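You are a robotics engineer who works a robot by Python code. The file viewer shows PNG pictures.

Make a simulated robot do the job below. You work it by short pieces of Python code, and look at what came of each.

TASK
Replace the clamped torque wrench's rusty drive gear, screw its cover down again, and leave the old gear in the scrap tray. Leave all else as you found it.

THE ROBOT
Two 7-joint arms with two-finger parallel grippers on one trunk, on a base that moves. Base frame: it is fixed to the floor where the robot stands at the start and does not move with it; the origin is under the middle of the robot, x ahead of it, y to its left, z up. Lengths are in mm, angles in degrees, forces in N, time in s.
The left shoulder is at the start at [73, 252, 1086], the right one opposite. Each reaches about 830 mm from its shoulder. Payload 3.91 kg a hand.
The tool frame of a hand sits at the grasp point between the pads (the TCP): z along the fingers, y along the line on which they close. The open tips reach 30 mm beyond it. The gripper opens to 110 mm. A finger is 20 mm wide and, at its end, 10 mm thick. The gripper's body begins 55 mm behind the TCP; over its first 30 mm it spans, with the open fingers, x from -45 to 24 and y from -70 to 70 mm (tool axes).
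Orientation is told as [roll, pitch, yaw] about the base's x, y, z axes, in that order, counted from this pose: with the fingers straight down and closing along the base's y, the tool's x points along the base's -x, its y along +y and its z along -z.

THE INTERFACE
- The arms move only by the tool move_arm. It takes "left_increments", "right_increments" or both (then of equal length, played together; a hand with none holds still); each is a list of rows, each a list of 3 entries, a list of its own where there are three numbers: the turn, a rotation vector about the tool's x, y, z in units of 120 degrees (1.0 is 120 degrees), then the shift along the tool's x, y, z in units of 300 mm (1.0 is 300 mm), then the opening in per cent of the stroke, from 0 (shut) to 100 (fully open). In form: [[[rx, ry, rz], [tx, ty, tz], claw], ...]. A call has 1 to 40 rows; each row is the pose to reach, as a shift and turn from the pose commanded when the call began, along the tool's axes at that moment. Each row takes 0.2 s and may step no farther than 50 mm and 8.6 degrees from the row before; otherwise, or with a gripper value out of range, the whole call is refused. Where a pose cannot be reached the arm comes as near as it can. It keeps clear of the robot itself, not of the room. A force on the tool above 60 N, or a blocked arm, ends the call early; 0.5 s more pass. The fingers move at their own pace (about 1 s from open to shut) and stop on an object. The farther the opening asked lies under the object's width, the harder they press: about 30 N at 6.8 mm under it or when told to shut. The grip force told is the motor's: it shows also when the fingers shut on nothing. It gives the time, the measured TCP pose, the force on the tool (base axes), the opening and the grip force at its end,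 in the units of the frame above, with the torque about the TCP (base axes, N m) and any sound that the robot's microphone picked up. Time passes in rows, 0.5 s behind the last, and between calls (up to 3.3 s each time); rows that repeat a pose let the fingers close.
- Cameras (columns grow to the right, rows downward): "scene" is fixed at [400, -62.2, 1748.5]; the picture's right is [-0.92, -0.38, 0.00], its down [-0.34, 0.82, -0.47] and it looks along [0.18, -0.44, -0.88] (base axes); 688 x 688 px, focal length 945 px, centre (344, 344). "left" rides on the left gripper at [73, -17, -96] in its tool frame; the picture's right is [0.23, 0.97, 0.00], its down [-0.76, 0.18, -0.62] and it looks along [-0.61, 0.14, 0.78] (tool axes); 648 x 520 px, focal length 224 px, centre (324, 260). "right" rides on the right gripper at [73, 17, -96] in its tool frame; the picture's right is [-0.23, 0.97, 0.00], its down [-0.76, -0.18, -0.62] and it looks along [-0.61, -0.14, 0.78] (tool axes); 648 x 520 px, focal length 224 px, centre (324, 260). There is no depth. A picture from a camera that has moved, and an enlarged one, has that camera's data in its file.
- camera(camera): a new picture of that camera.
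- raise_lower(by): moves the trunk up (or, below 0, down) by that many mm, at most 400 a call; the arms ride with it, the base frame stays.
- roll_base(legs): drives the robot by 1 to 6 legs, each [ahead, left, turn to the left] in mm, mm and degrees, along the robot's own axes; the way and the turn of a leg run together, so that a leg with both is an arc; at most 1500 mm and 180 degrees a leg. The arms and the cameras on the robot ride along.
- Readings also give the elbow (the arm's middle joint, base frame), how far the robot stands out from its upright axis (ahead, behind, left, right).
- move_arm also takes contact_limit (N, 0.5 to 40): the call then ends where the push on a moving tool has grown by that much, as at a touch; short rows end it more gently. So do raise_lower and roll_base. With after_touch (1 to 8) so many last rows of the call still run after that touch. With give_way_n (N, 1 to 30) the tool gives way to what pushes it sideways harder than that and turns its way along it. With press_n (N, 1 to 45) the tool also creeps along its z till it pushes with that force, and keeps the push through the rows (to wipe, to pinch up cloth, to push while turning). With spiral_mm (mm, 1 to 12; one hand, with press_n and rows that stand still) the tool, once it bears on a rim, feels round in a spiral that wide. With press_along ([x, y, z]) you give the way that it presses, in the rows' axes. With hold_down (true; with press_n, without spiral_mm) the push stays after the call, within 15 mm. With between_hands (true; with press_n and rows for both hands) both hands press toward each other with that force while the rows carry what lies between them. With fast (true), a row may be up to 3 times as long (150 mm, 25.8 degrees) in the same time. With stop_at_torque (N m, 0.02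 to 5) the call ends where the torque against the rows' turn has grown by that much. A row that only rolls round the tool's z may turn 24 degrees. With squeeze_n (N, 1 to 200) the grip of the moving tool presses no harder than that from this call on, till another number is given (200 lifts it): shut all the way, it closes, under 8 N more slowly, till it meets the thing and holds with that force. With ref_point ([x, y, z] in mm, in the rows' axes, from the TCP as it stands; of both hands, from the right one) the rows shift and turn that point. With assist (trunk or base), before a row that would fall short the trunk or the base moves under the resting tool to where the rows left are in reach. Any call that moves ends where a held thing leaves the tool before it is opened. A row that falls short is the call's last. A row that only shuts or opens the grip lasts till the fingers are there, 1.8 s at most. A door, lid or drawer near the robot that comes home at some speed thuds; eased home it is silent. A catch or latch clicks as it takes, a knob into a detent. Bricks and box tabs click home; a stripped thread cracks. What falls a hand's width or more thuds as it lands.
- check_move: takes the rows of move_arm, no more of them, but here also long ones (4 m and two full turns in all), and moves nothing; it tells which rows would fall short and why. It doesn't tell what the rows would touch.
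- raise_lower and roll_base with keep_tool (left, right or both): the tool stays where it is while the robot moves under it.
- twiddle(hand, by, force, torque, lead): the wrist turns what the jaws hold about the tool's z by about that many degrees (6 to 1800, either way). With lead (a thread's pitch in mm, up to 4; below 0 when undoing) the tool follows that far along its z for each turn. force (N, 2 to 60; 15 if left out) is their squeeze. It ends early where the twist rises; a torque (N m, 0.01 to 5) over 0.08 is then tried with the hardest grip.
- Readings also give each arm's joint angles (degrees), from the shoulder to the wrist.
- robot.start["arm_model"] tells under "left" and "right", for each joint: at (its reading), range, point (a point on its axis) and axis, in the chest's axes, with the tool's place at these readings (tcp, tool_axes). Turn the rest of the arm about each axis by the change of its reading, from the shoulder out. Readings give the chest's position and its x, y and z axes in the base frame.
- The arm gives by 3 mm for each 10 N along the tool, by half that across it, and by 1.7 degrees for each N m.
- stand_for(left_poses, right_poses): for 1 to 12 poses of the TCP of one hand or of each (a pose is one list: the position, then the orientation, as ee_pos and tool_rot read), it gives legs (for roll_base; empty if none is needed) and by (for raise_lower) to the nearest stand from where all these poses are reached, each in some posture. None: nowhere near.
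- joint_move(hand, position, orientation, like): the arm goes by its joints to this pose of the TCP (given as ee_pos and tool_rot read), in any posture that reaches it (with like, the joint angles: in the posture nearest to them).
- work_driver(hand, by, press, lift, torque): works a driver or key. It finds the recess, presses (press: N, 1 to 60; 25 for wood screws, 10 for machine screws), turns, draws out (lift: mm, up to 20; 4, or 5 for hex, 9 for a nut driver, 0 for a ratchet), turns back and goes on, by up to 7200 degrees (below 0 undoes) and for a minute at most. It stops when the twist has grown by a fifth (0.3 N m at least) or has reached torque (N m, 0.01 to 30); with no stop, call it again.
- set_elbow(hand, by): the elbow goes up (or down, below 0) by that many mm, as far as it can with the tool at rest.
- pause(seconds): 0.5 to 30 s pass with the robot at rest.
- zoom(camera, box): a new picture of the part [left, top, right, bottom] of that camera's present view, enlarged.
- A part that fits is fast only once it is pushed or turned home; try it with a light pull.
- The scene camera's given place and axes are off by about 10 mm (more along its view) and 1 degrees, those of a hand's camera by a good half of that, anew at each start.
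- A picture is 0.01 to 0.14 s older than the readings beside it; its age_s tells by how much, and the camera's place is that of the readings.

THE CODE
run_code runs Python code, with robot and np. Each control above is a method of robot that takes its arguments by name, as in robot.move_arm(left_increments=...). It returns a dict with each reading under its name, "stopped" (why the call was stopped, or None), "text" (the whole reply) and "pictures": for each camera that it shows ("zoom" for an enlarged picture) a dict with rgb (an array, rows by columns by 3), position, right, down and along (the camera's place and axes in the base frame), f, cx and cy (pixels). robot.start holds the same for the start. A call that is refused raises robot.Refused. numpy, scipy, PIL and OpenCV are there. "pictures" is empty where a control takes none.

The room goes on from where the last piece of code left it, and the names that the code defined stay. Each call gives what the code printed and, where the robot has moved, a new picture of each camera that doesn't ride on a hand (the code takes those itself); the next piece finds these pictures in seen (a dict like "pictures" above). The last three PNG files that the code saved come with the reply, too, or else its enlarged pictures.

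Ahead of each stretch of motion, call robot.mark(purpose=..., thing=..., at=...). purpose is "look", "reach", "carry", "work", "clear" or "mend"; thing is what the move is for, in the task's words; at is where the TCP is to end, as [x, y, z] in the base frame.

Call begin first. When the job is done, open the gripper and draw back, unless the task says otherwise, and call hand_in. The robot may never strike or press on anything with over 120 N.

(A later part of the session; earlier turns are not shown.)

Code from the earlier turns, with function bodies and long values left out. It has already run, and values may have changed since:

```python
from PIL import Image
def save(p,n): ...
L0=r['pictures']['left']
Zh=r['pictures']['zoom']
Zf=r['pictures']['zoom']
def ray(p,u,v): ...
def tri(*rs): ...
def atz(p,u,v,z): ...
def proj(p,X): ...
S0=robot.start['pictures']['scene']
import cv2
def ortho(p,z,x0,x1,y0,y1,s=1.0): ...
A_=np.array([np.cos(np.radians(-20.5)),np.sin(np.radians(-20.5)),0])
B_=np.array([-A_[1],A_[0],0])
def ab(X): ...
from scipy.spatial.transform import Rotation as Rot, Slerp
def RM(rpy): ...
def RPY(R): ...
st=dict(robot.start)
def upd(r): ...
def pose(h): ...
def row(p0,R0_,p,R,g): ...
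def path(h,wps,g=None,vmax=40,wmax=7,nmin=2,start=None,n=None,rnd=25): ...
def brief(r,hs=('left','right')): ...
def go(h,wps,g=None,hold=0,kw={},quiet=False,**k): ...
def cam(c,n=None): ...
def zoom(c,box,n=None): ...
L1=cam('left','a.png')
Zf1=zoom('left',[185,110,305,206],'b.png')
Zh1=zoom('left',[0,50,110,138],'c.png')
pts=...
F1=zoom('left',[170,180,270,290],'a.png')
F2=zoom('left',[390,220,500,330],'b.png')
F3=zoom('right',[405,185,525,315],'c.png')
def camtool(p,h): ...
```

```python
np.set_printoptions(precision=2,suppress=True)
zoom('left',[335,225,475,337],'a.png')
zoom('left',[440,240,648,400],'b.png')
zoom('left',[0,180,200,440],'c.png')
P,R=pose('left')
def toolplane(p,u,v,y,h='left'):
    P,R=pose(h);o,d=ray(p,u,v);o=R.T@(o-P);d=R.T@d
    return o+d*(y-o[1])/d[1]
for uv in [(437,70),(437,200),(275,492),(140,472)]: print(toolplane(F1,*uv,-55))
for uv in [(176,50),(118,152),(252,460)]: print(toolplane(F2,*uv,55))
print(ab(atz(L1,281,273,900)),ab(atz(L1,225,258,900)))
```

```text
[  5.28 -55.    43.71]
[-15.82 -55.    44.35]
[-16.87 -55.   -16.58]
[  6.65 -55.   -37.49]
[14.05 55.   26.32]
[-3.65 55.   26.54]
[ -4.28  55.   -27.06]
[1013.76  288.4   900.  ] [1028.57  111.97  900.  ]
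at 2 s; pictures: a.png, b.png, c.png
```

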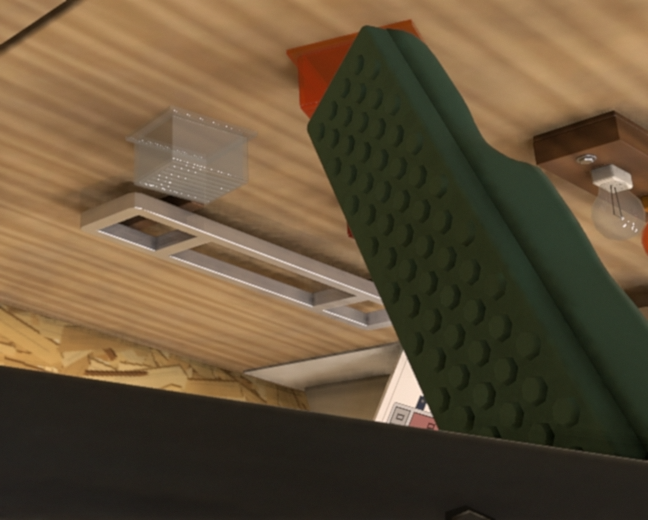

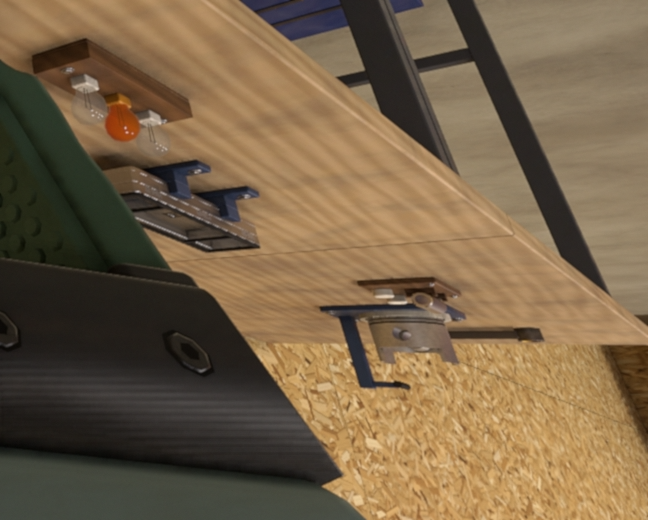

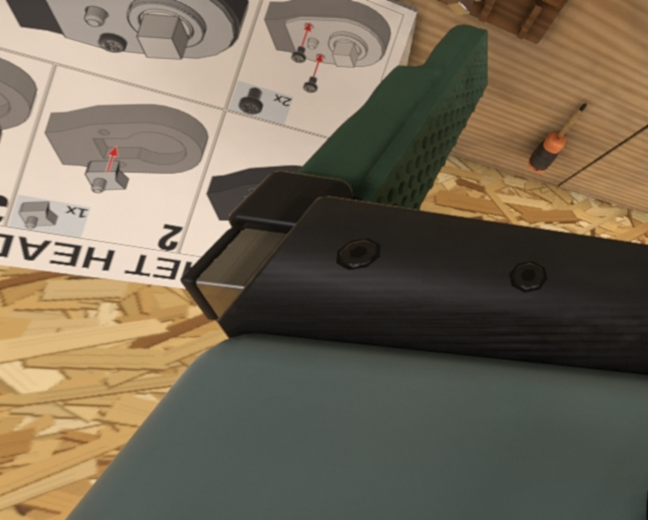

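```python
tgt=[([450,50,1090],RM([0,-22,0]))]
robot.mark(purpose='reach',thing='cover screw',at=[450,50,1090])
r=go('left',tgt,g=16,n=6)
L2=cam('left','a.png')
Z2=zoom('left',[80,120,340,328],'b.png')
F4=zoom('left',[260,180,400,292],'c.png')
```

```text
t 3.2 stopped None
  left [448.4, 49.5, 1090.4] [-0.2, -22.5, 0.1] F [0.1, 0.2, 0.8] T [-0.01, 0.02, 0.02] w 17.4 0.1 q [141.3, 22.4, -78.9, 112.3, -87.7, 100.1, -90.1]
  > left joints allow a turn about the tool's z of: [80.0, -260.0]
at 3 s; pictures: scene, a.png, b.png, c.png
```

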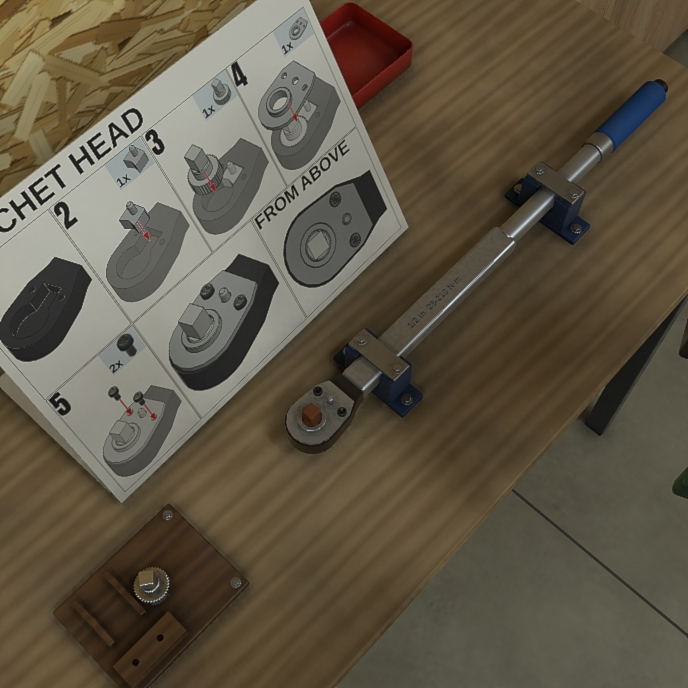

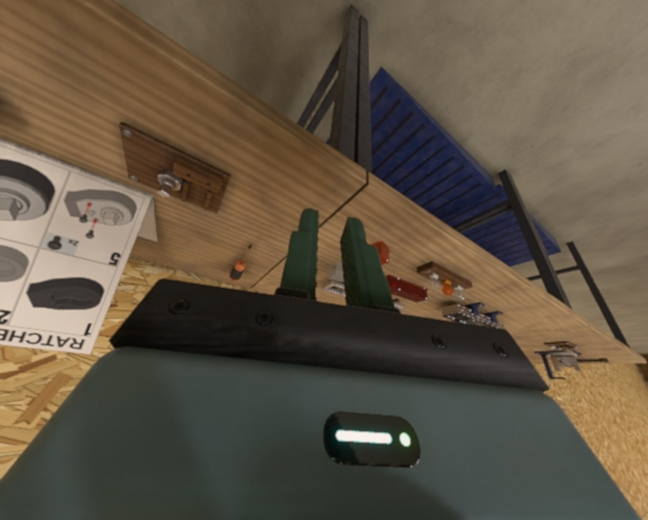

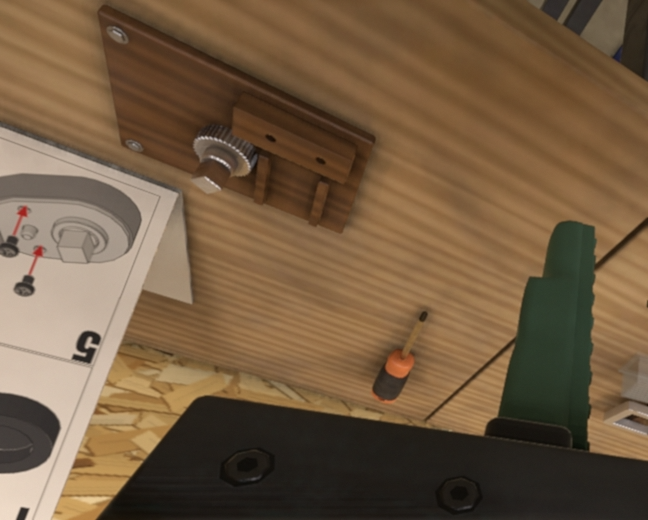

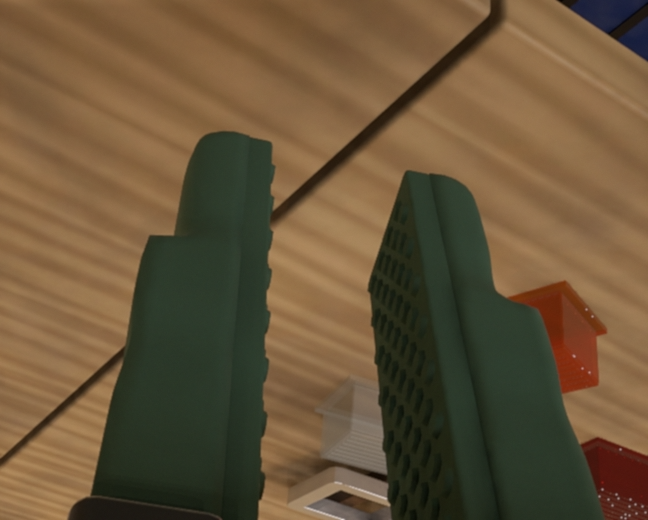

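```python
def chk(h,wps):
    p0,R0_=pose(h)
    return robot.check_move(**{h+'_increments':[row(p0,R0_,p,R,50) for p,R in wps]})['text']
for a0,b0 in [(150,-230),(150,-280),(180,-250)]:
    def rel(a,b,z): return [a-a0,b-b0,z]
    print('--- stand',a0,b0)
    print('L',chk('left',[(rel(660,-183,1020),RM([0,0,0])),(rel(652,-183,950),RM([0,0,-60])),(rel(652,-183,950),RM([0,0,60])),(rel(690,-183,950),RM([0,0,60])),(rel(690,-183,950),RM([0,0,-60])),(rel(700,90,1000),RM([0,0,0])),(rel(700,90,940),RM([0,0,0]))]))
    for t in (20,35,50):
        print('R',t,chk('right',[(rel(667,-157,1020),RM([0,0,0])),(rel(667,-157,960),RM([0,0,0])),(rel(667,-157,1020),RM([0,0,0])),(rel(690,-520,1020),RM([0,-t/2,0])),(rel(935,-520,1010),RM([0,-t,0])),(rel(935,-520,950),RM([0,-t,0]))]))
```

```text
--- stand 150 -230
L every row is in reach
R 20 right hand would fall short: row 1, 2, 3, 4, 5, 6 (row 1: joint 2 at its end (1 is at the shoulder); short by 220.0 mm and 0.0 degrees; no clear posture reaches the last pose from here; it does with the base 100.0 mm ahead and 0.0 to the left; it does with the tool turned by [0.0, -30.0, 0.0] degrees about the base axes; with assist the robot looks for a place from which the rows are in reach)
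R 35 right hand would fall short: row 1, 2, 3, 4, 5, 6 (row 1: joint 2 at its end (1 is at the shoulder); short by 220.0 mm and 0.0 degrees; another posture of the arm reaches the last pose; with assist the robot looks for a place from which the rows are in reach)
R 50 right hand would fall short: row 1, 2, 3, 4 (row 1: joint 2 at its end (1 is at the shoulder); short by 220.0 mm and 0.0 degrees; another posture of the arm reaches the last pose; with assist the robot looks for a place from which the rows are in reach)
--- stand 150 -280
L every row is in reach
R 20 right hand would fall short: row 1, 2, 3, 4, 5, 6 (row 1: joint 2 at its end (1 is at the shoulder); short by 269.0 mm and 0.0 degrees; no clear posture reaches the last pose from here; it does with the base 100.0 mm ahead and 0.0 to the left; it does with the tool turned by [20.0, -21.0, 7.0] degrees about the base axes; with assist the robot looks for a place from which the rows are in reach)
R 35 right hand would fall short: row 1, 2, 3, 4, 5, 6 (row 1: joint 2 at its end (1 is at the shoulder); short by 269.0 mm and 0.0 degrees; another posture of the arm reaches the last pose; with assist the robot looks for a place from which the rows are in reach)
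R 50 right hand would fall short: row 1, 2, 3, 4, 5, 6 (row 1: joint 2 at its end (1 is at the shoulder); short by 269.0 mm and 0.0 degrees; another posture of the arm reaches the last pose; with assist the robot looks for a place from which the rows are in reach)
--- stand 180 -250
L every row is in reach
R 20 right hand would fall short: row 1, 2, 3, 4, 5, 6 (row 1: joint 2 at its end (1 is at the shoulder); short by 230.0 mm and 0.0 degrees; another posture of the arm reaches the last pose; with assist the robot looks for a place from which the rows are in reach)
R 35 right hand would fall short: row 1, 2, 3, 4, 5, 6 (row 1: joint 2 at its end (1 is at the shoulder); short by 230.0 mm and 0.0 degrees; another posture of the arm reaches the last pose; with assist the robot looks for a place from which the rows are in reach)
R 50 right hand would fall short: row 1, 2, 3, 4 (row 1: joint 2 at its end (1 is at the shoulder); short by 230.0 mm and 0.0 degrees; another posture of the arm reaches the last pose; with assist the robot looks for a place from which the rows are in reach)
at 3 s; pictures: scene
```

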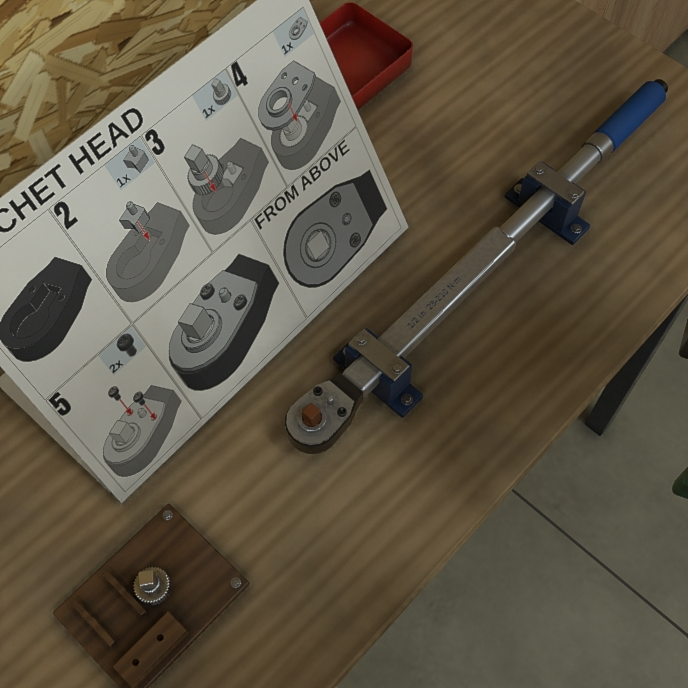

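```python
T=160*A_-250*B_
x,y,hd=st['robot x, y, heading'];th=np.radians(-20.5-hd)
d=Rot.from_euler('z',-hd,degrees=True).apply(T-[x,y,0])[:2]
V=np.array([[np.sin(th),-(1-np.cos(th))],[1-np.cos(th),np.sin(th)]])/th
leg=np.linalg.solve(V,d);print(T,leg)
obs=[]  # pictures with poses for calibration
obs.append(('L1',None))
PL2=pose('left')
robot.mark(purpose='reach',thing='cover screw',at=(608*A_-200*B_+[0,0,1090]).tolist())
r=upd(robot.roll_base(legs=[[float(leg[0]),float(leg[1]),float(np.degrees(th))]]));print(r['text'])
L3=cam('left','a.png');PL3=pose('left')
R3=cam('right','b.png')
```

```text
[  62.32 -290.2     0.  ] [ 113.9  -278.38]
time_s: 6.6
left_ee_pos: [496.6, -405.8, 1089.0]
left_tool_rot: [-0.2, -22.5, -20.6]
left_force: [-0.7, 0.3, 0.0]
left_ft_torque: [-0.01, 0.0, 0.02]
left_grip_width: 17.4
left_grip_force: 0.1
left_joint angles: [141.4, 22.4, -78.9, 112.2, -87.7, 100.1, -90.0]
left_elbow: [530.8, -92.4, 1200.9]
right_ee_pos: [167.4, -763.1, 1154.1]
right_tool_rot: [0.1, -0.1, -20.8]
right_force: [0.2, -0.6, 0.5]
right_ft_torque: [0.0, 0.0, -0.02]
right_grip_width: 110.0
right_grip_force: 0.1
right_joint angles: [63.6, 125.5, 0.9, 123.5, 136.4, -100.9, 27.8]
right_elbow: [-132.6, -778.7, 1263.5]
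trunk travel left (down, up): [-349.0, 165.0]
robot x, y, heading: [60.1, -293.5, -20.7]
stands out: [470.0, 306.0, 414.0, 603.0]
chest position: [112.2, -311.3, 1094.0]
chest axes: [[0.803, -0.3044, -0.5123], [0.3546, 0.935, 0.0002], [0.479, -0.1818, 0.8588]]
at 7 s; pictures: scene, a.png, b.png
```

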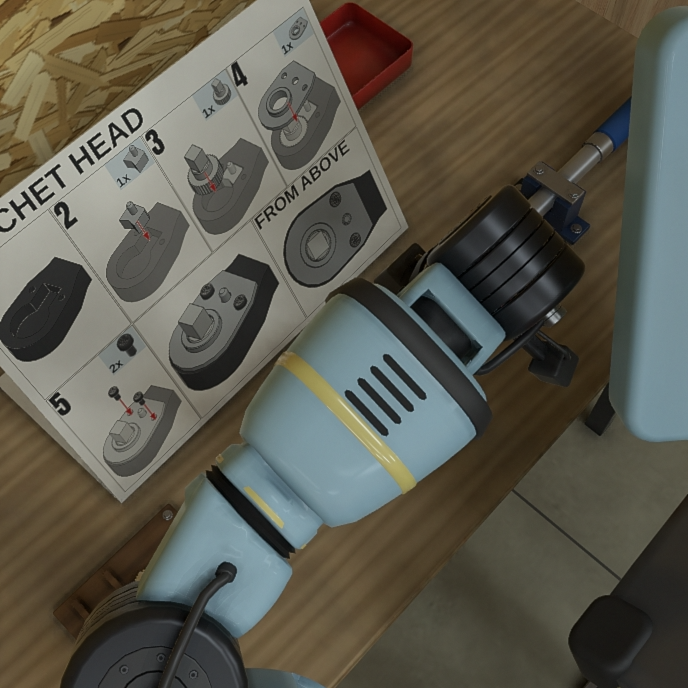

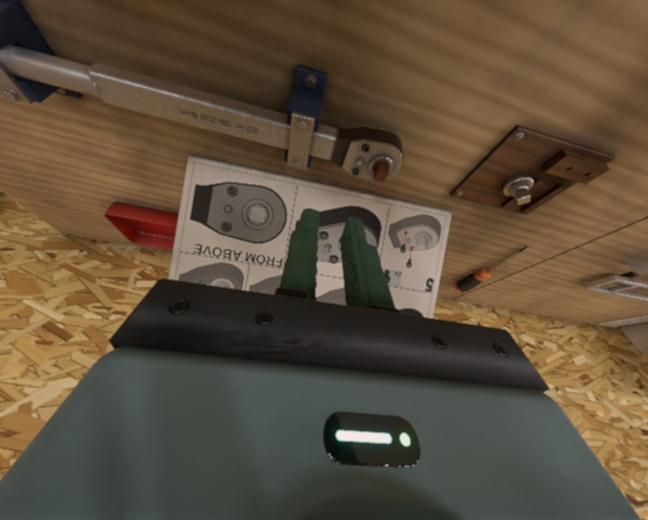

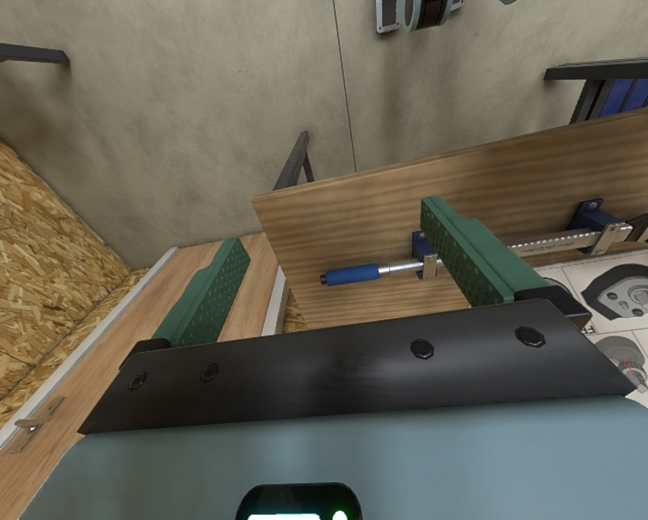

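```python
Zh3=zoom('left',[325,118,415,190],'a.png')
Zf3=zoom('left',[440,110,620,254],'b.png')
print(L3['position'],L3['right'],L3['down'],L3['along'])
for n,(u0,u1,u2,u3) in {'cardBL':((122,502),None,(154,197),(451,213))}.items():
    print(tri(ray(S0,*u0),ray(L2,*u2),ray(L3,*u3)))
print('cardBR',ab(tri(ray(S0,408,230),ray(L3,189,157))[0]))
print('cardBL',ab(tri(ray(L2,154,197),ray(L3,451,213))[0]))
print('cardTL',ab(tri(ray(L2,90,354),ray(L1,130,320))[0]))
Zc=zoom('left',[160,140,460,380],'c.png')
```

```text
[ 393.1 -383.9 1149.9] [ 0.15  0.98 -0.09] [0.5  0.   0.87] [ 0.85 -0.17 -0.49]
(array([ 709.05, -242.79,  876.28]), [10.185978538763996, 6.406790301097502, 4.910730111076192])
cardBR [ 761.32 -408.79  871.23]
cardBL [748.47  26.97 874.18]
cardTL [1250.29  -59.34 1112.81]
at 7 s; pictures: a.png, b.png, c.png
```

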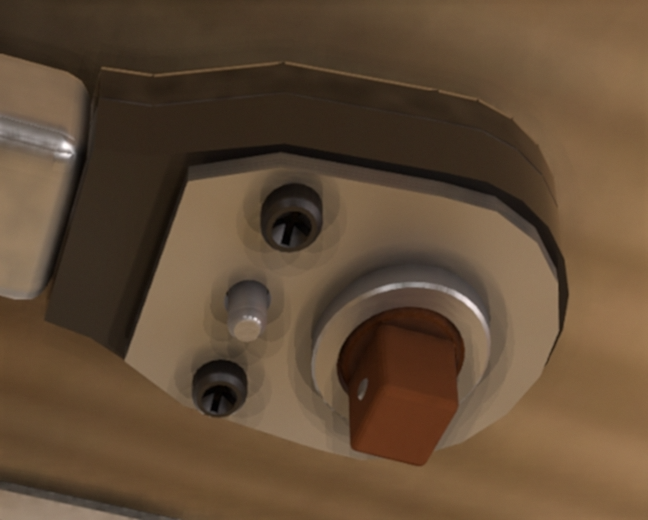

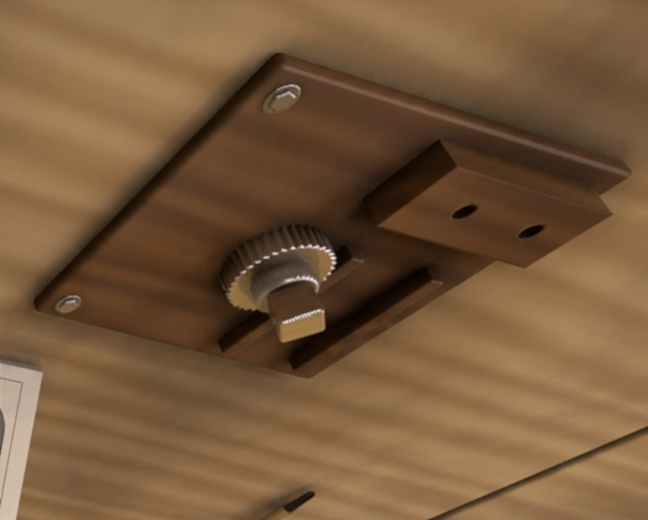

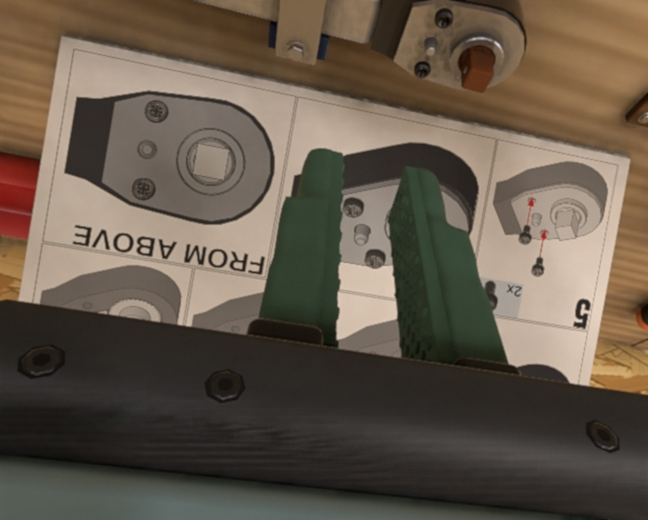

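```python
from scipy.optimize import least_squares
# nominal mounts
def mount(h):
    s=1 if h=='left' else -1
    r=np.array([0.2267*s,0.9740,0.0]);al=np.array([-0.607,0.1413*s,0.782]);al/=np.linalg.norm(al)
    r-=al*(r@al);r/=np.linalg.norm(r);d=np.cross(al,r)
    return np.array([73.,-17*s,-96]),np.stack([r,d,al],1)
def camR(p): 
    M=np.stack([p['right'],p['down'],p['along']],1);U,_,Vt=np.linalg.svd(M);return U@Vt
def toolpose_from_pic(p,h):
    t,M=mount(h);R=camR(p)@M.T;return p['position']-R@t,R
for p in (L0,L1,L2,L3):
    P,R=toolpose_from_pic(p,'left');print(P,RPY(R))
views={ # name:(camera, group)
}
O=[] # (group,pic,point,uv)
def add(g,p,**k):
    for n,uv in k.items(): O.append((g,p,n,uv))
add('S',Zh,sN=(441,376),sF=(303,259),pin=(376,305))
add('S',Zf,b1=(625,342),b2=(401,121),h1=(377,523),h2=(297,604))
add('S',S0,cBL=(122,502),cBR=(408,230))
add('L1',Zh1,sN=(22,197),sF=(118,343),pin=(58,278))
add('L1',Zf1,b1=(100,89),b2=(65,316),h1=(380,306),h2=(472,353),cBL=(129,402))
add('L2',Z2,b1=(118,34),b2=(135,146),h1=(270,139),h2=(320,160),cBL=(180,190))
add('L3',Zh3,sN=(290,230),sF=(218,401),pin=(247,329))
add('L3',Zf3,b1=(283,99),b2=(68,304),h1=(464,212),h2=(531,231),cBL=(42,368))
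add('L3',Zc,cBR=(62,37))
FO=[(F1,(437,70),(9.5,-54.9)),(F1,(437,200),(-9.5,-54.9)),(F2,(176,50),(9.5,54.9)),(F2,(118,152),(-9.5,54.9)),(F4,(272,142),(9.5,-8.7)),(F4,(406,171),(9.5,8.7)),(F4,(369,289),(-9.5,8.7))]
def pix(p,Xc): return np.array([p['cx']+p['f']*Xc[0]/Xc[2],p['cy']+p['f']*Xc[1]/Xc[2]])
def BA(verbose=True,ztip=30.):
    names=sorted({o[2] for o in O});groups=sorted({o[0] for o in O})
    gp={g:[o[1] for o in O if o[0]==g][0] for g in groups}
    X0=[]
    for n in names:
        X0+=list(tri(*[ray(o[1],*o[3]) for o in O if o[2]==n])[0])
    x0=np.r_[np.zeros(6),0,0,0,np.zeros(6*len(groups)),X0]
    t0,M0=mount('left')
    def unpack(x):
        t=t0+x[:3];M=M0@Rot.from_rotvec(x[3:6],degrees=True).as_matrix()
        cams={}
        for i,g in enumerate(groups):
            e=x[9+6*i:15+6*i];p=gp[g]
            if g=='S': cams[g]=(p['position']+e[:3],camR(p)@Rot.from_rotvec(e[3:],degrees=True).as_matrix())
            else:
                P,R=TP.get(g) or toolpose_from_pic(p,'left');P=P+e[:3];R=R@Rot.from_rotvec(e[3:],degrees=True).as_matrix()
                cams[g]=(P+R@t,R@M)
        X={n:x[9+6*len(groups)+3*i:][:3] for i,n in enumerate(names)}
        return t,M,cams,X
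    def res(x):
        t,M,cams,X=unpack(x);r=list(x[:3]/5)+list(x[3:6]/0.6)+[x[6]/0.7,x[7]/0.7,x[8]/0.5]
        for i,g in enumerate(groups):
            e=x[9+6*i:15+6*i];sp,sr=(10,1) if g=='S' else ((1.5,.2) if g in('L1','L2') else (0.5,0.15))
            r+=list(e[:3]/sp)+list(e[3:]/sr)
        for g,p,n,uv in O:
            c,Rc=cams[g];r+=list((pix(p,Rc.T@(X[n]-c))-uv)/(1.5+p['f']/2500))
        for p,uv,(fx,fy) in FO:
            Xt=np.array([fx+np.sign(fx)*x[6],fy+np.sign(fy)*x[7],ztip+x[8]]);r+=list((pix(p,M.T@(Xt-t))-uv)/2.)
        return np.array(r)
    s=least_squares(res,x0);t,M,cams,X=unpack(s.x)
    if verbose:
        C=np.linalg.inv(s.jac.T@s.jac);print('cost',2*s.cost,len(s.fun)-len(x0),'mount',s.x[:9],'sd',np.sqrt(np.diag(C))[:9])
        for n in names: print(n,ab(X[n]))
        for i,g in enumerate(groups): print(g,s.x[9+6*i:15+6*i])
    return t,M,cams,X
TP={}
tL,ML,cams,XW=BA()
```

```text
[ 430.18  -43.28 1078.49] [-0.04  0.07 -0.01]
[ 448.91  -43.32 1110.07] [  0.14 -26.7    0.08]
[ 448.93   49.94 1089.73] [ -0.23 -22.42  -0.04]
[ 496.42 -404.93 1088.93] [ -0.23 -22.42 -20.57]
cost 23.763614467333447 49 mount [-0.66 -3.42 -3.98  0.05 -0.17  0.2   0.15  0.8   0.01] sd [1.02 0.75 0.96 0.42 0.26 0.13 0.13 0.2  0.5 ]
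b1 [610.65   0.62 887.86]
b2 [702.84  -0.78 886.8 ]
cBL [744.1   20.12 879.38]
cBR [ 745.56 -396.02  886.63]
h1 [622.34  79.34 900.27]
h2 [622.59 107.26 900.06]
pin [ 654.89 -173.41  938.79]
sF [ 670.37 -172.75  936.24]
sN [ 639.23 -172.38  936.92]
L1 [-0.63  0.19 -0.15  0.05 -0.01 -0.05]
L2 [-0.09 -0.05  0.06  0.01  0.03 -0.01]
L3 [ 0.07 -0.02  0.03 -0.04 -0.    0.06]
S [ 5.88  2.73 -7.61 -0.48  0.25  0.43]
at 7 s; pictures: none, as the robot has not moved
```

```python
def W(a,b,z): return a*A_+b*B_+np.array([0,0,z])
def RY(psi): return RM([0,0,-20.5+psi])
cmd={}
def est(h,p=None):
    P,R=pose(h)
    if p is None: p=cam(h)
    P2,R2=toolpose_from_pic(p,h)
    return (P+P2)/2,Rot.from_matrix([R,R2]).mean().as_matrix()
cmd['left']=est('left',L3)
def mv(h,wps,g=None,hold=0,kw={},quiet=False,**k):
    r=go(h,wps,g,hold,kw,quiet=True,start=cmd[h],**k)
    if r['stopped'] is None: cmd[h]=(np.array(wps[-1][0],float),wps[-1][1])
    else: cmd[h]=pose(h)
    if not quiet: show(r,h)
    return r
def show(r,h='left'):
    P,R=pose(h);e=RPY(Rot.from_euler('z',20.5,degrees=True).as_matrix()@R)
    F=np.array(r[h+'_force']);
    print('t',r['time_s'],'stop:',r['stopped'],'|',h,'ab',ab(P),'rpy',e,'Fab',ab(F),'T',r[h+'_ft_torque'],'w',r[h+'_grip_width'],r[h+'_grip_force'])
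    known=('left_','right_','time_s','trunk travel','robot x','stands out','chest','left joints allow','right joints allow')
    for l in r['text'].split('\n'):
        if not l.startswith(known): print('  >',l)
tgt=W(632,-172,1015)
robot.mark(purpose='reach',thing='near cover screw',at=tgt.tolist())
r=mv('left',[(tgt,RY(0))],g=12,vmax=30)
print(st['left_joint angles'],ab(np.array(st['left_elbow'])))
L4=cam('left','a.png')
def tcam(p,h='left',P=None):
    """picture with calibrated camera pose"""
    t,M=(tL,ML) if h=='left' else (tR,MR)
    P_,R=P if P is not None else toolpose_from_pic(p,h)
    q=dict(p);q['position']=P_+R@t;Rc=R@M;q['right'],q['down'],q['along']=Rc[:,0],Rc[:,1],Rc[:,2];return q
def zat(h,X,half,n=None):
    p=tcam(cam(h),h);u,v=proj(p,X)
    return zoom(h,[round(u-half*648/520),round(v-half),round(u+half*648/520),round(v+half)],n)
Zh4=zat('left',W(655,-165,936),50,'b.png')
for n in('sN','sF','pin'):print(n,proj(tcam(Zh4),XW[n]))
print(ab(est('left',L4)[0]))
```

```text
t 8.0 stop: None | left ab [ 631.27 -171.59 1015.4 ] rpy [ 0.1  0.1 -0.4] Fab [-0.65  0.61  0.2 ] T [0.0, -0.02, -0.01] w 13.4 0.0
[130.3, 25.9, -81.0, 101.8, -78.7, 101.0, -102.4] [ 538.99  118.35 1143.8 ]
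sN [304.17 170.17]
sF [264.43 325.41]
pin [278.24 257.28]
[ 631.67 -171.09 1015.48]
at 8 s; pictures: scene, a.png, b.png
```

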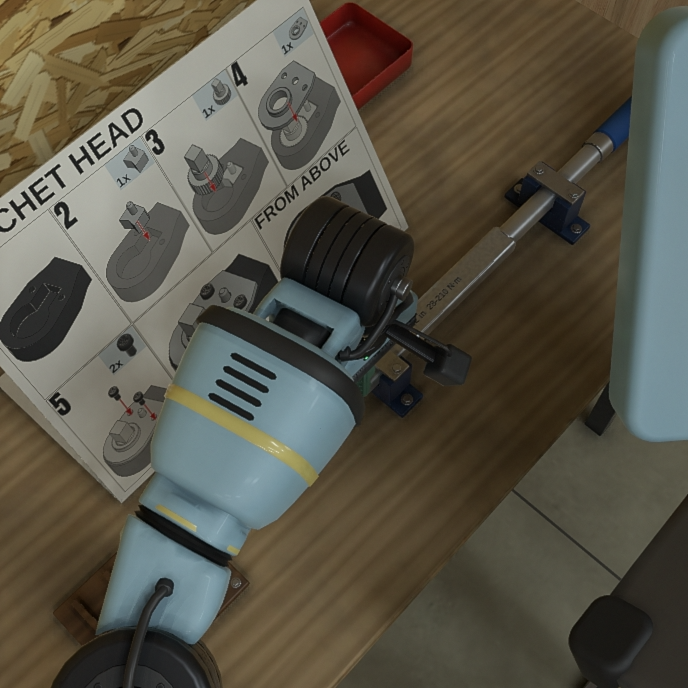

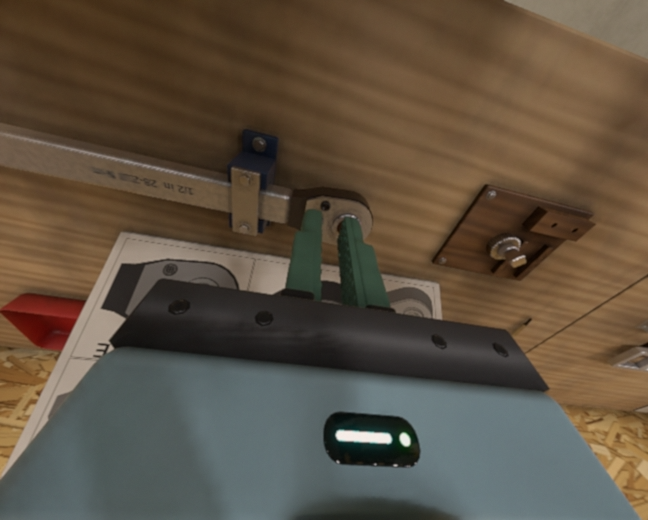

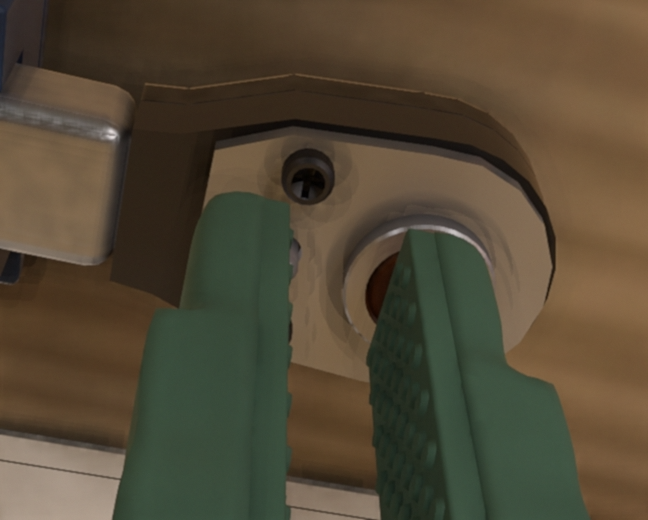

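```python
Zf4=zoom('left',[425,165,605,309],'a.png')
Zk4=zoom('left',[100,115,290,267],'b.png')
Zs4=zoom('left',[295,185,365,241],'c.png')
```

```text
at 8 s; pictures: a.png, b.png, c.png
```

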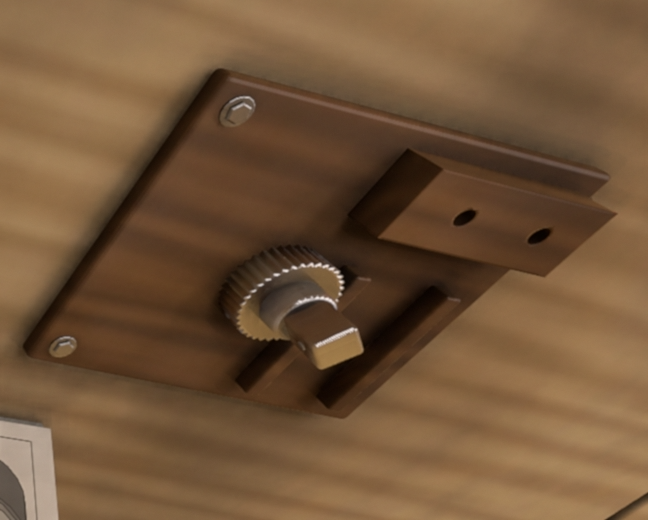

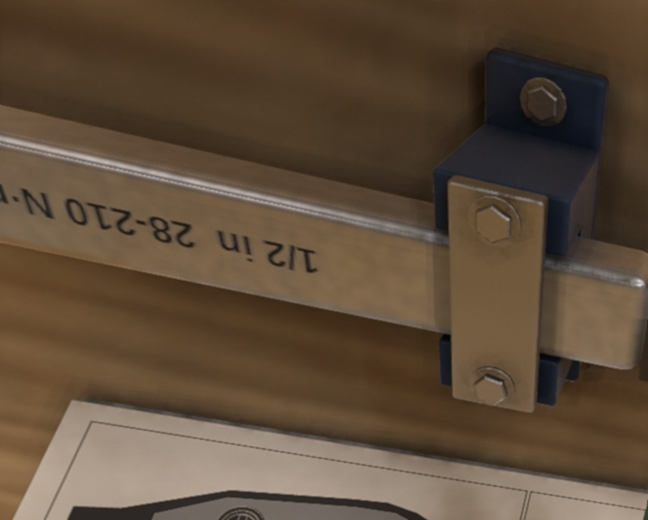

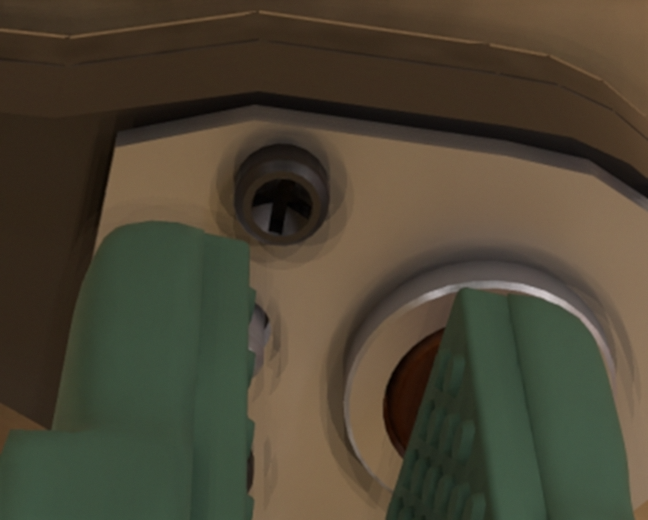

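```python
add('L4',Zs4,sN=(281,206))
add('L4',Zf4,b1=(238,112),b2=(63,348),h1=(465,217),h2=(539,236),cBL=(50,428))
add('L4',Zk4,cBR=(72,400))
FO+=[(Zs4,(249,242),(9.5,-6.7)),(Zs4,(458,289),(9.5,6.7)),(Zh4,(367,360),(-9.5,6.7))]
TP['L4']=est('left',L4)
tL,ML,cams,XW=BA()
def gcam(g,p):
    q=dict(p);q['position']=cams[g][0];Rc=cams[g][1];q['right'],q['down'],q['along']=Rc[:,0],Rc[:,1],Rc[:,2];return q
def fin(p,u,v,axis,val):
    d=ML@np.array([(u-p['cx'])/p['f'],(v-p['cy'])/p['f'],1]);return tL+d*(val-tL[axis])/d[axis]
print('finger', [fin(Zh4,*uv,0,10) for uv in [(290,205),(262,198),(215,197),(197,230),(182,308),(152,310),(140,380),(115,515)]])
print('finger2', [fin(Zh4,*uv,0,10) for uv in [(408,230),(470,238),(490,275),(505,360),(555,385),(585,515)]])
# card plane: edge line in L2 and top corner
def card_pt(p,u,v,b):
    o,d=ray(p,u,v);t=(b-o@B_)/(d@B_);return ab(o+t*d)
print(card_pt(gcam('S',S0),408,230,-398),card_pt(gcam('S',S0),310,0,-398),card_pt(gcam('L2',L2),90,354,20),card_pt(gcam('L2',L2),157,241,20))
print('rail',[fin(L4,*uv,2,-55) for uv in [(160,280),(500,326),(110,343),(548,390)]])
```

```text
cost 37.26826891801425 69 mount [-0.06 -3.1  -3.35 -0.2  -0.31  0.14  0.25  0.75  0.12] sd [0.82 0.49 0.7  0.33 0.18 0.11 0.1  0.1  0.49]
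b1 [612.45   0.85 887.95]
b2 [704.61  -0.63 887.4 ]
cBL [745.95  20.48 881.  ]
cBR [ 745.59 -394.98  888.78]
h1 [624.07  79.64 900.39]
h2 [624.52 107.63 900.08]
pin [ 655.91 -173.22  939.37]
sF [ 671.4  -172.57  936.9 ]
sN [ 640.25 -172.16  937.45]
L1 [-0.52  0.23 -0.21  0.04 -0.07 -0.09]
L2 [ 0.14  0.21  0.12  0.   -0.01 -0.04]
L3 [ 0.32  0.05  0.26 -0.12 -0.1   0.1 ]
L4 [-0.29 -0.1  -0.23  0.07  0.12  0.01]
S [ 4.8   2.59 -7.36 -0.42  0.13  0.62]
finger [array([10.  , -7.48, 29.42]), array([ 10.  , -10.96,  29.72]), array([ 10.  , -16.59,  27.43]), array([ 10.  , -18.1 ,  18.49]), array([ 10.  , -18.41,   1.67]), array([ 10.  , -21.32,   0.22]), array([ 10.  , -21.17, -11.92]), array([ 10.  , -21.09, -30.55])]
finger2 [array([10.  ,  7.38, 29.33]), array([10.  , 15.52, 30.68]), array([10.  , 17.02, 22.09]), array([10.  , 16.3 ,  3.78]), array([10.  , 21.42,  0.77]), array([ 10.  ,  20.61, -20.04])]
[ 748.49 -398.    881.76] [ 884.57 -398.   1119.12] [ 911.05   20.   1142.36] [941.7   20.   877.18]
rail [array([ 21.25, -54.69, -55.  ]), array([ 23.86,  50.88, -55.  ]), array([-17.  , -79.66, -55.  ]), array([-15.09, 108.63, -55.  ])]
at 8 s; pictures: none, as the robot has not moved
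```

```python
def spose(S,psi,off,ztip):
    """TCP pose with the screw axis S(a,b) at 'off' mm ahead (tool -x) of the TCP"""
    c,s=np.cos(np.radians(psi)),np.sin(np.radians(psi))
    return W(S[0]-off*c,S[1]-off*s,ztip+30),RY(psi)
SN=np.array([640.25,-172.16])
P,R=spose(SN,-33,6,944)
robot.mark(purpose='reach',thing='near cover screw',at=P.tolist())
r=mv('left',[(P,R)],vmax=12,wmax=7)
Zs5=zoom('left',[285,185,375,257],'a.png')
L5=cam('left','b.png')
TP['L5']=est('left',L5);print(ab(TP['L5'][0]),RPY(TP['L5'][1]),ab(P))
print(proj(tcam(Zs5,P=TP['L5']),XW['sN']))
```

```text
t 9.7 stop: None | left ab [ 635.97 -168.45  974.7 ] rpy [  0.    0.2 -33.1] Fab [ 0.   0.  -0.5] T [-0.01, 0.03, -0.05] w 13.4 0.0
[ 635.93 -168.57  974.48] [ -0.03   0.19 -53.6 ] [ 635.22 -168.89  974.  ]
[300.62 313.28]
at 10 s; pictures: scene, a.png, b.png
```

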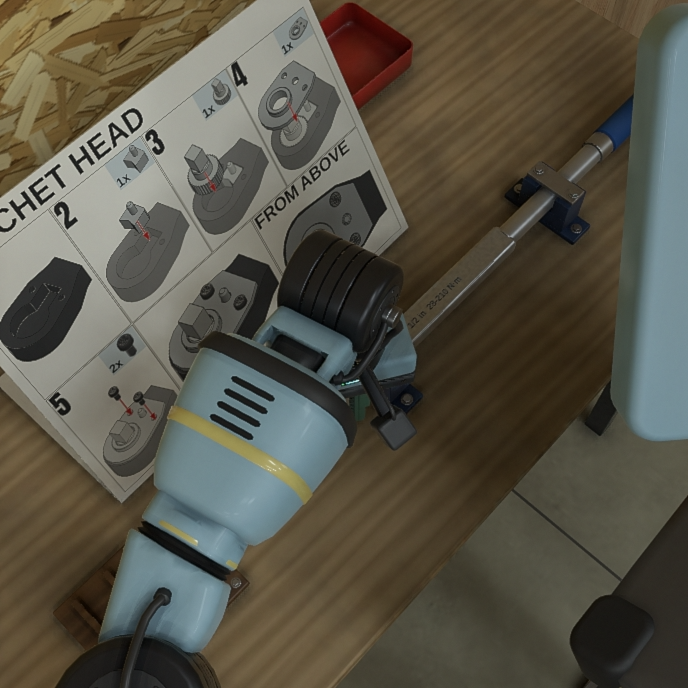

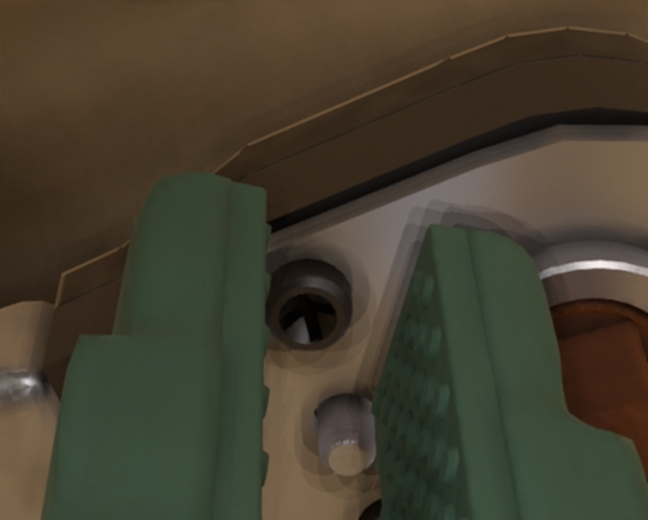

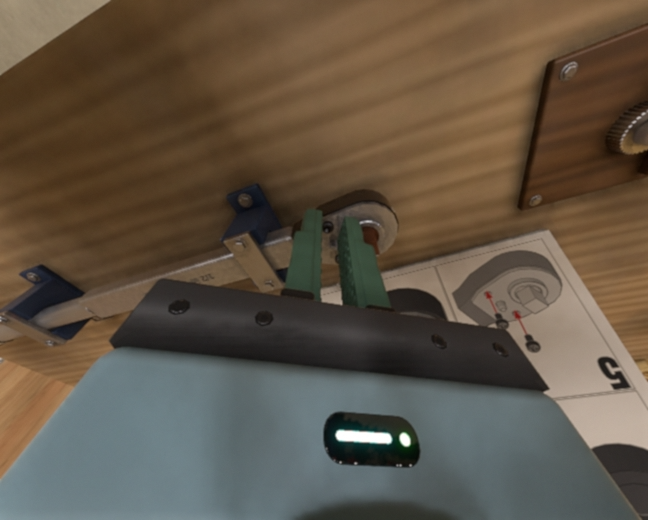

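```python
Zf5=zoom('left',[498,40,648,240],'a.png')
add('L5',Zs5,sN=(307,318),pin=(348,459))
print(Zf5['rgb'].shape)
print([proj(tcam(Zf5,P=TP['L5']),XW[n]) for n in('b1','b2','cBL')])
```

```text
(520, 648, 3)
[array([439.88,  79.4 ]), array([354.14, 416.72]), array([383.08, 488.33])]
at 10 s; pictures: a.png
```

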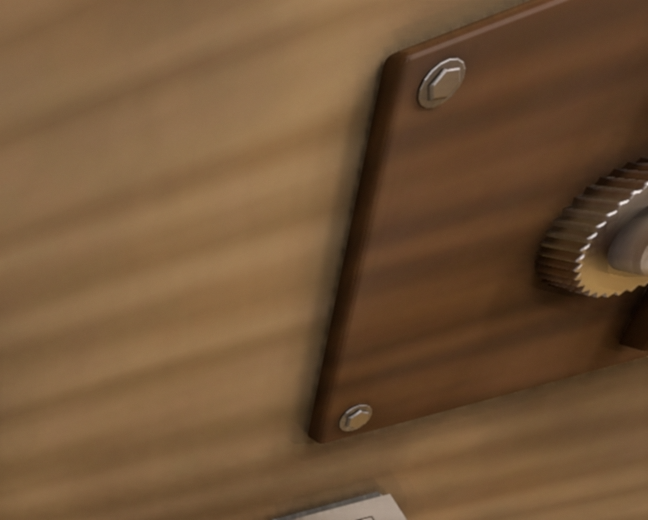

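```python
add('L5',Zf5,b1=(444,84),b2=(357,419),cBL=(388,494))
tL,ML,cams,XW=BA()
def intool(g,X):
    c,Rc=cams[g];return tL+ML@(Rc.T@(X-c))
print(intool('L5',XW['sN']),intool('L5',XW['pin']))
```

```text
cost 41.67780178883852 79 mount [ 0.53 -3.04 -3.01 -0.45 -0.38  0.11  0.27  0.74  0.1 ] sd [0.64 0.43 0.63 0.24 0.15 0.1  0.1  0.1  0.49]
b1 [613.46   1.02 888.03]
b2 [705.51  -0.48 887.86]
cBL [747.1   20.68 882.  ]
cBR [ 745.76 -394.52  889.85]
h1 [625.06  79.85 900.6 ]
h2 [625.55 107.87 900.31]
pin [ 656.59 -173.16  939.63]
sF [ 672.02 -172.46  937.2 ]
sN [ 640.76 -171.98  937.6 ]
L1 [-0.6   0.2  -0.45  0.04 -0.07 -0.11]
L2 [ 0.11  0.3   0.02 -0.01 -0.01 -0.04]
L3 [ 0.31  0.1   0.28 -0.15 -0.11  0.13]
L4 [-0.07 -0.07 -0.12  0.02  0.08  0.05]
L5 [-0.2  -0.09 -0.1   0.08  0.03 -0.03]
S [ 4.15  2.7  -7.25 -0.38  0.07  0.73]
[-6.1   0.06 36.77] [-20.     7.72  34.66]
at 10 s; pictures: none, as the robot has not moved
```

```python
P,R=cmd['left']
tgt=P-[0,0,12.5]
robot.mark(purpose='reach',thing='near cover screw',at=tgt.tolist())
rows=[row(P,R,P-[0,0,d],R,12) for d in (3,6,8,9,9.6,10.2,10.8,11.4,12,12.5)]
r=upd(robot.move_arm(left_increments=rows,contact_limit=3));show(r)
Zs6=zoom('left',[285,185,375,257],'a.png')
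TP['L6']=est('left',Zs6);print(ab(TP['L6'][0]),RPY(TP['L6'][1]))
print(proj(tcam(Zs6,P=TP['L6']),XW['sN']))
```

```text
t 11.1 stop: stopped in row 4 (left hand): the force on the tool changed by as much as was asked; the commanded pose now lies on the row's line, as far along as the tool got | left ab [ 635.57 -170.52  969.  ] rpy [  0.    0.1 -33.1] Fab [ 0.62 -0.52  0.7 ] T [0.0, 0.01, 0.0] w 13.4 0.1
  > stopped in row 4 (left hand): the force on the tool changed by as much as was asked; the commanded pose now lies on the row's line, as far along as the tool got
[ 635.51 -170.03  968.32] [ -0.04   0.14 -53.52]
[320.75 349.91]
at 11 s; pictures: scene, a.png
```

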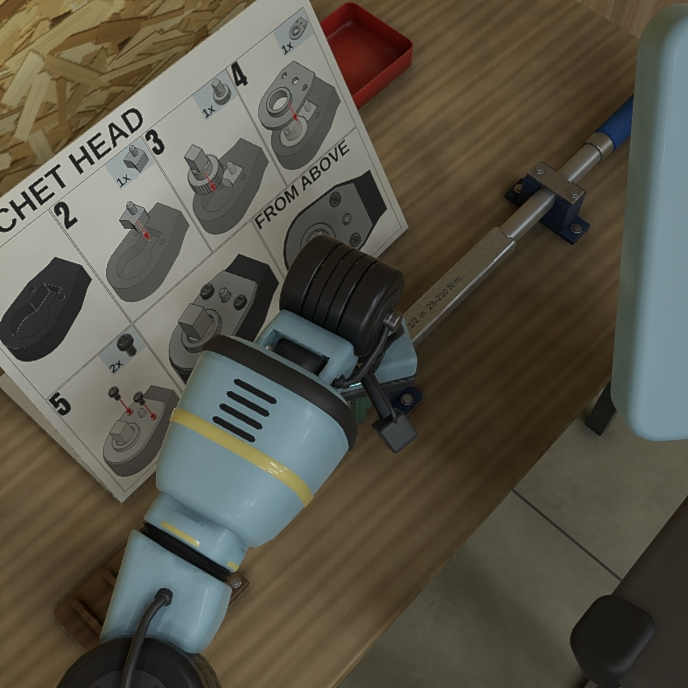

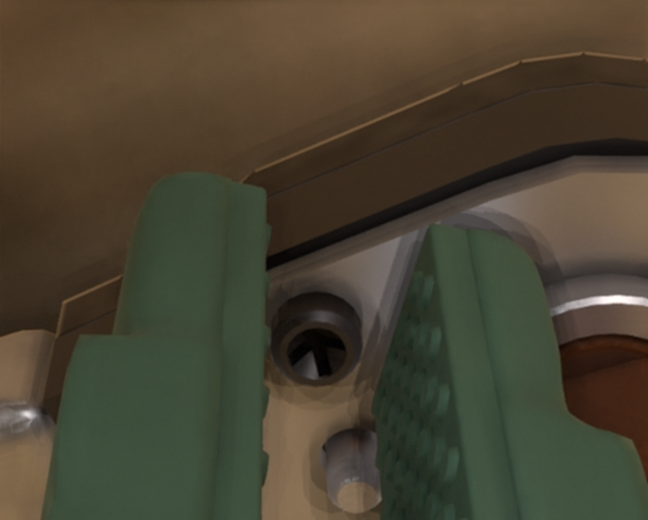

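```python
add('L6',Zs6,sN=(316,354),pin=(356,497))
tL,ML,cams,XW=BA(False)
print(intool('L6',XW['sN']),intool('L6',XW['pin']),ab(XW['sN']),ab(XW['pin']),ab(XW['sF']))
def circ(c,r,z,n=60): return [W(c[0]+r*np.cos(t),c[1]+r*np.sin(t),z) for t in np.linspace(0,2*np.pi,n)]
def overlay(p,curves,n,scale=2,crop=None):
    im=cv2.resize(np.asarray(p['rgb']).astype('uint8'),None,fx=scale,fy=scale,interpolation=cv2.INTER_CUBIC)
    im=np.clip((im/255.)**0.7*255,0,255).astype('uint8')
    cols=[(0,255,0),(255,0,0),(0,255,255),(255,255,0),(255,0,255)]
    for i,c in enumerate(curves):
        for X in c:
            u,v=proj(p,X)*scale-0.5;cv2.circle(im,(int(round(u)),int(round(v))),1,cols[i%5],-1)
    if crop: im=im[crop[1]*scale:crop[3]*scale,crop[0]*scale:crop[2]*scale]
    Image.fromarray(im).save(n)
# boss outer top edge points
for z in (937,938):
    pts=np.array([ab(atz(gcam('L3',Zh3),*uv,z)) for uv in [(312,360),(330,318),(370,291),(410,285),(450,292),(480,312),(492,340),(480,385),(320,395),(340,420)]])
    Am=np.c_[2*pts[:,:2],np.ones(len(pts))];s=np.linalg.lstsq(Am,(pts[:,:2]**2).sum(1),rcond=None)[0];print(z,s[:2],np.sqrt(s[2]+s[0]**2+s[1]**2))
    pts=np.array([ab(atz(gcam('S',Zh),*uv,z)) for uv in [(185,420),(200,460),(230,484),(268,491),(310,480),(340,452),(352,415),(335,372),(205,370)]])
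    Am=np.c_[2*pts[:,:2],np.ones(len(pts))];s=np.linalg.lstsq(Am,(pts[:,:2]**2).sum(1),rcond=None)[0];print(z,s[:2],np.sqrt(s[2]+s[0]**2+s[1]**2))
G=np.array([656.7,-146.3]);sn=ab(XW['sN']);sf=ab(XW['sF']);pn=ab(XW['pin'])
zc=933.7
cur=[circ(G,13.5,zc+3.7),circ(G,13.5,zc),circ(sn,4.5,zc,30)+circ(sf,4.5,zc,30),circ(sn,3.6,sn[2],30)+circ(sf,3.6,sf[2],30),circ(pn,3,zc,24)+circ(pn,2,pn[2],20)]
overlay(gcam('L3',Zh3),cur,'a.png');overlay(gcam('L5',Zs5),cur,'b.png');overlay(gcam('L4',Zs4),cur,'c.png')
```

```text
[-5.79  0.8  30.19] [-19.77   8.38  28.15] [ 640.62 -172.14  937.97] [ 656.48 -173.41  939.97] [ 671.86 -172.67  937.55]
937 [ 657.71 -147.94] 13.572120788200612
937 [ 657.13 -148.64] 13.251192846743995
938 [ 656.98 -148.3 ] 13.509141183936489
938 [ 656.81 -148.35] 13.23471526354725
at 11 s; pictures: a.png, b.png, c.png
```

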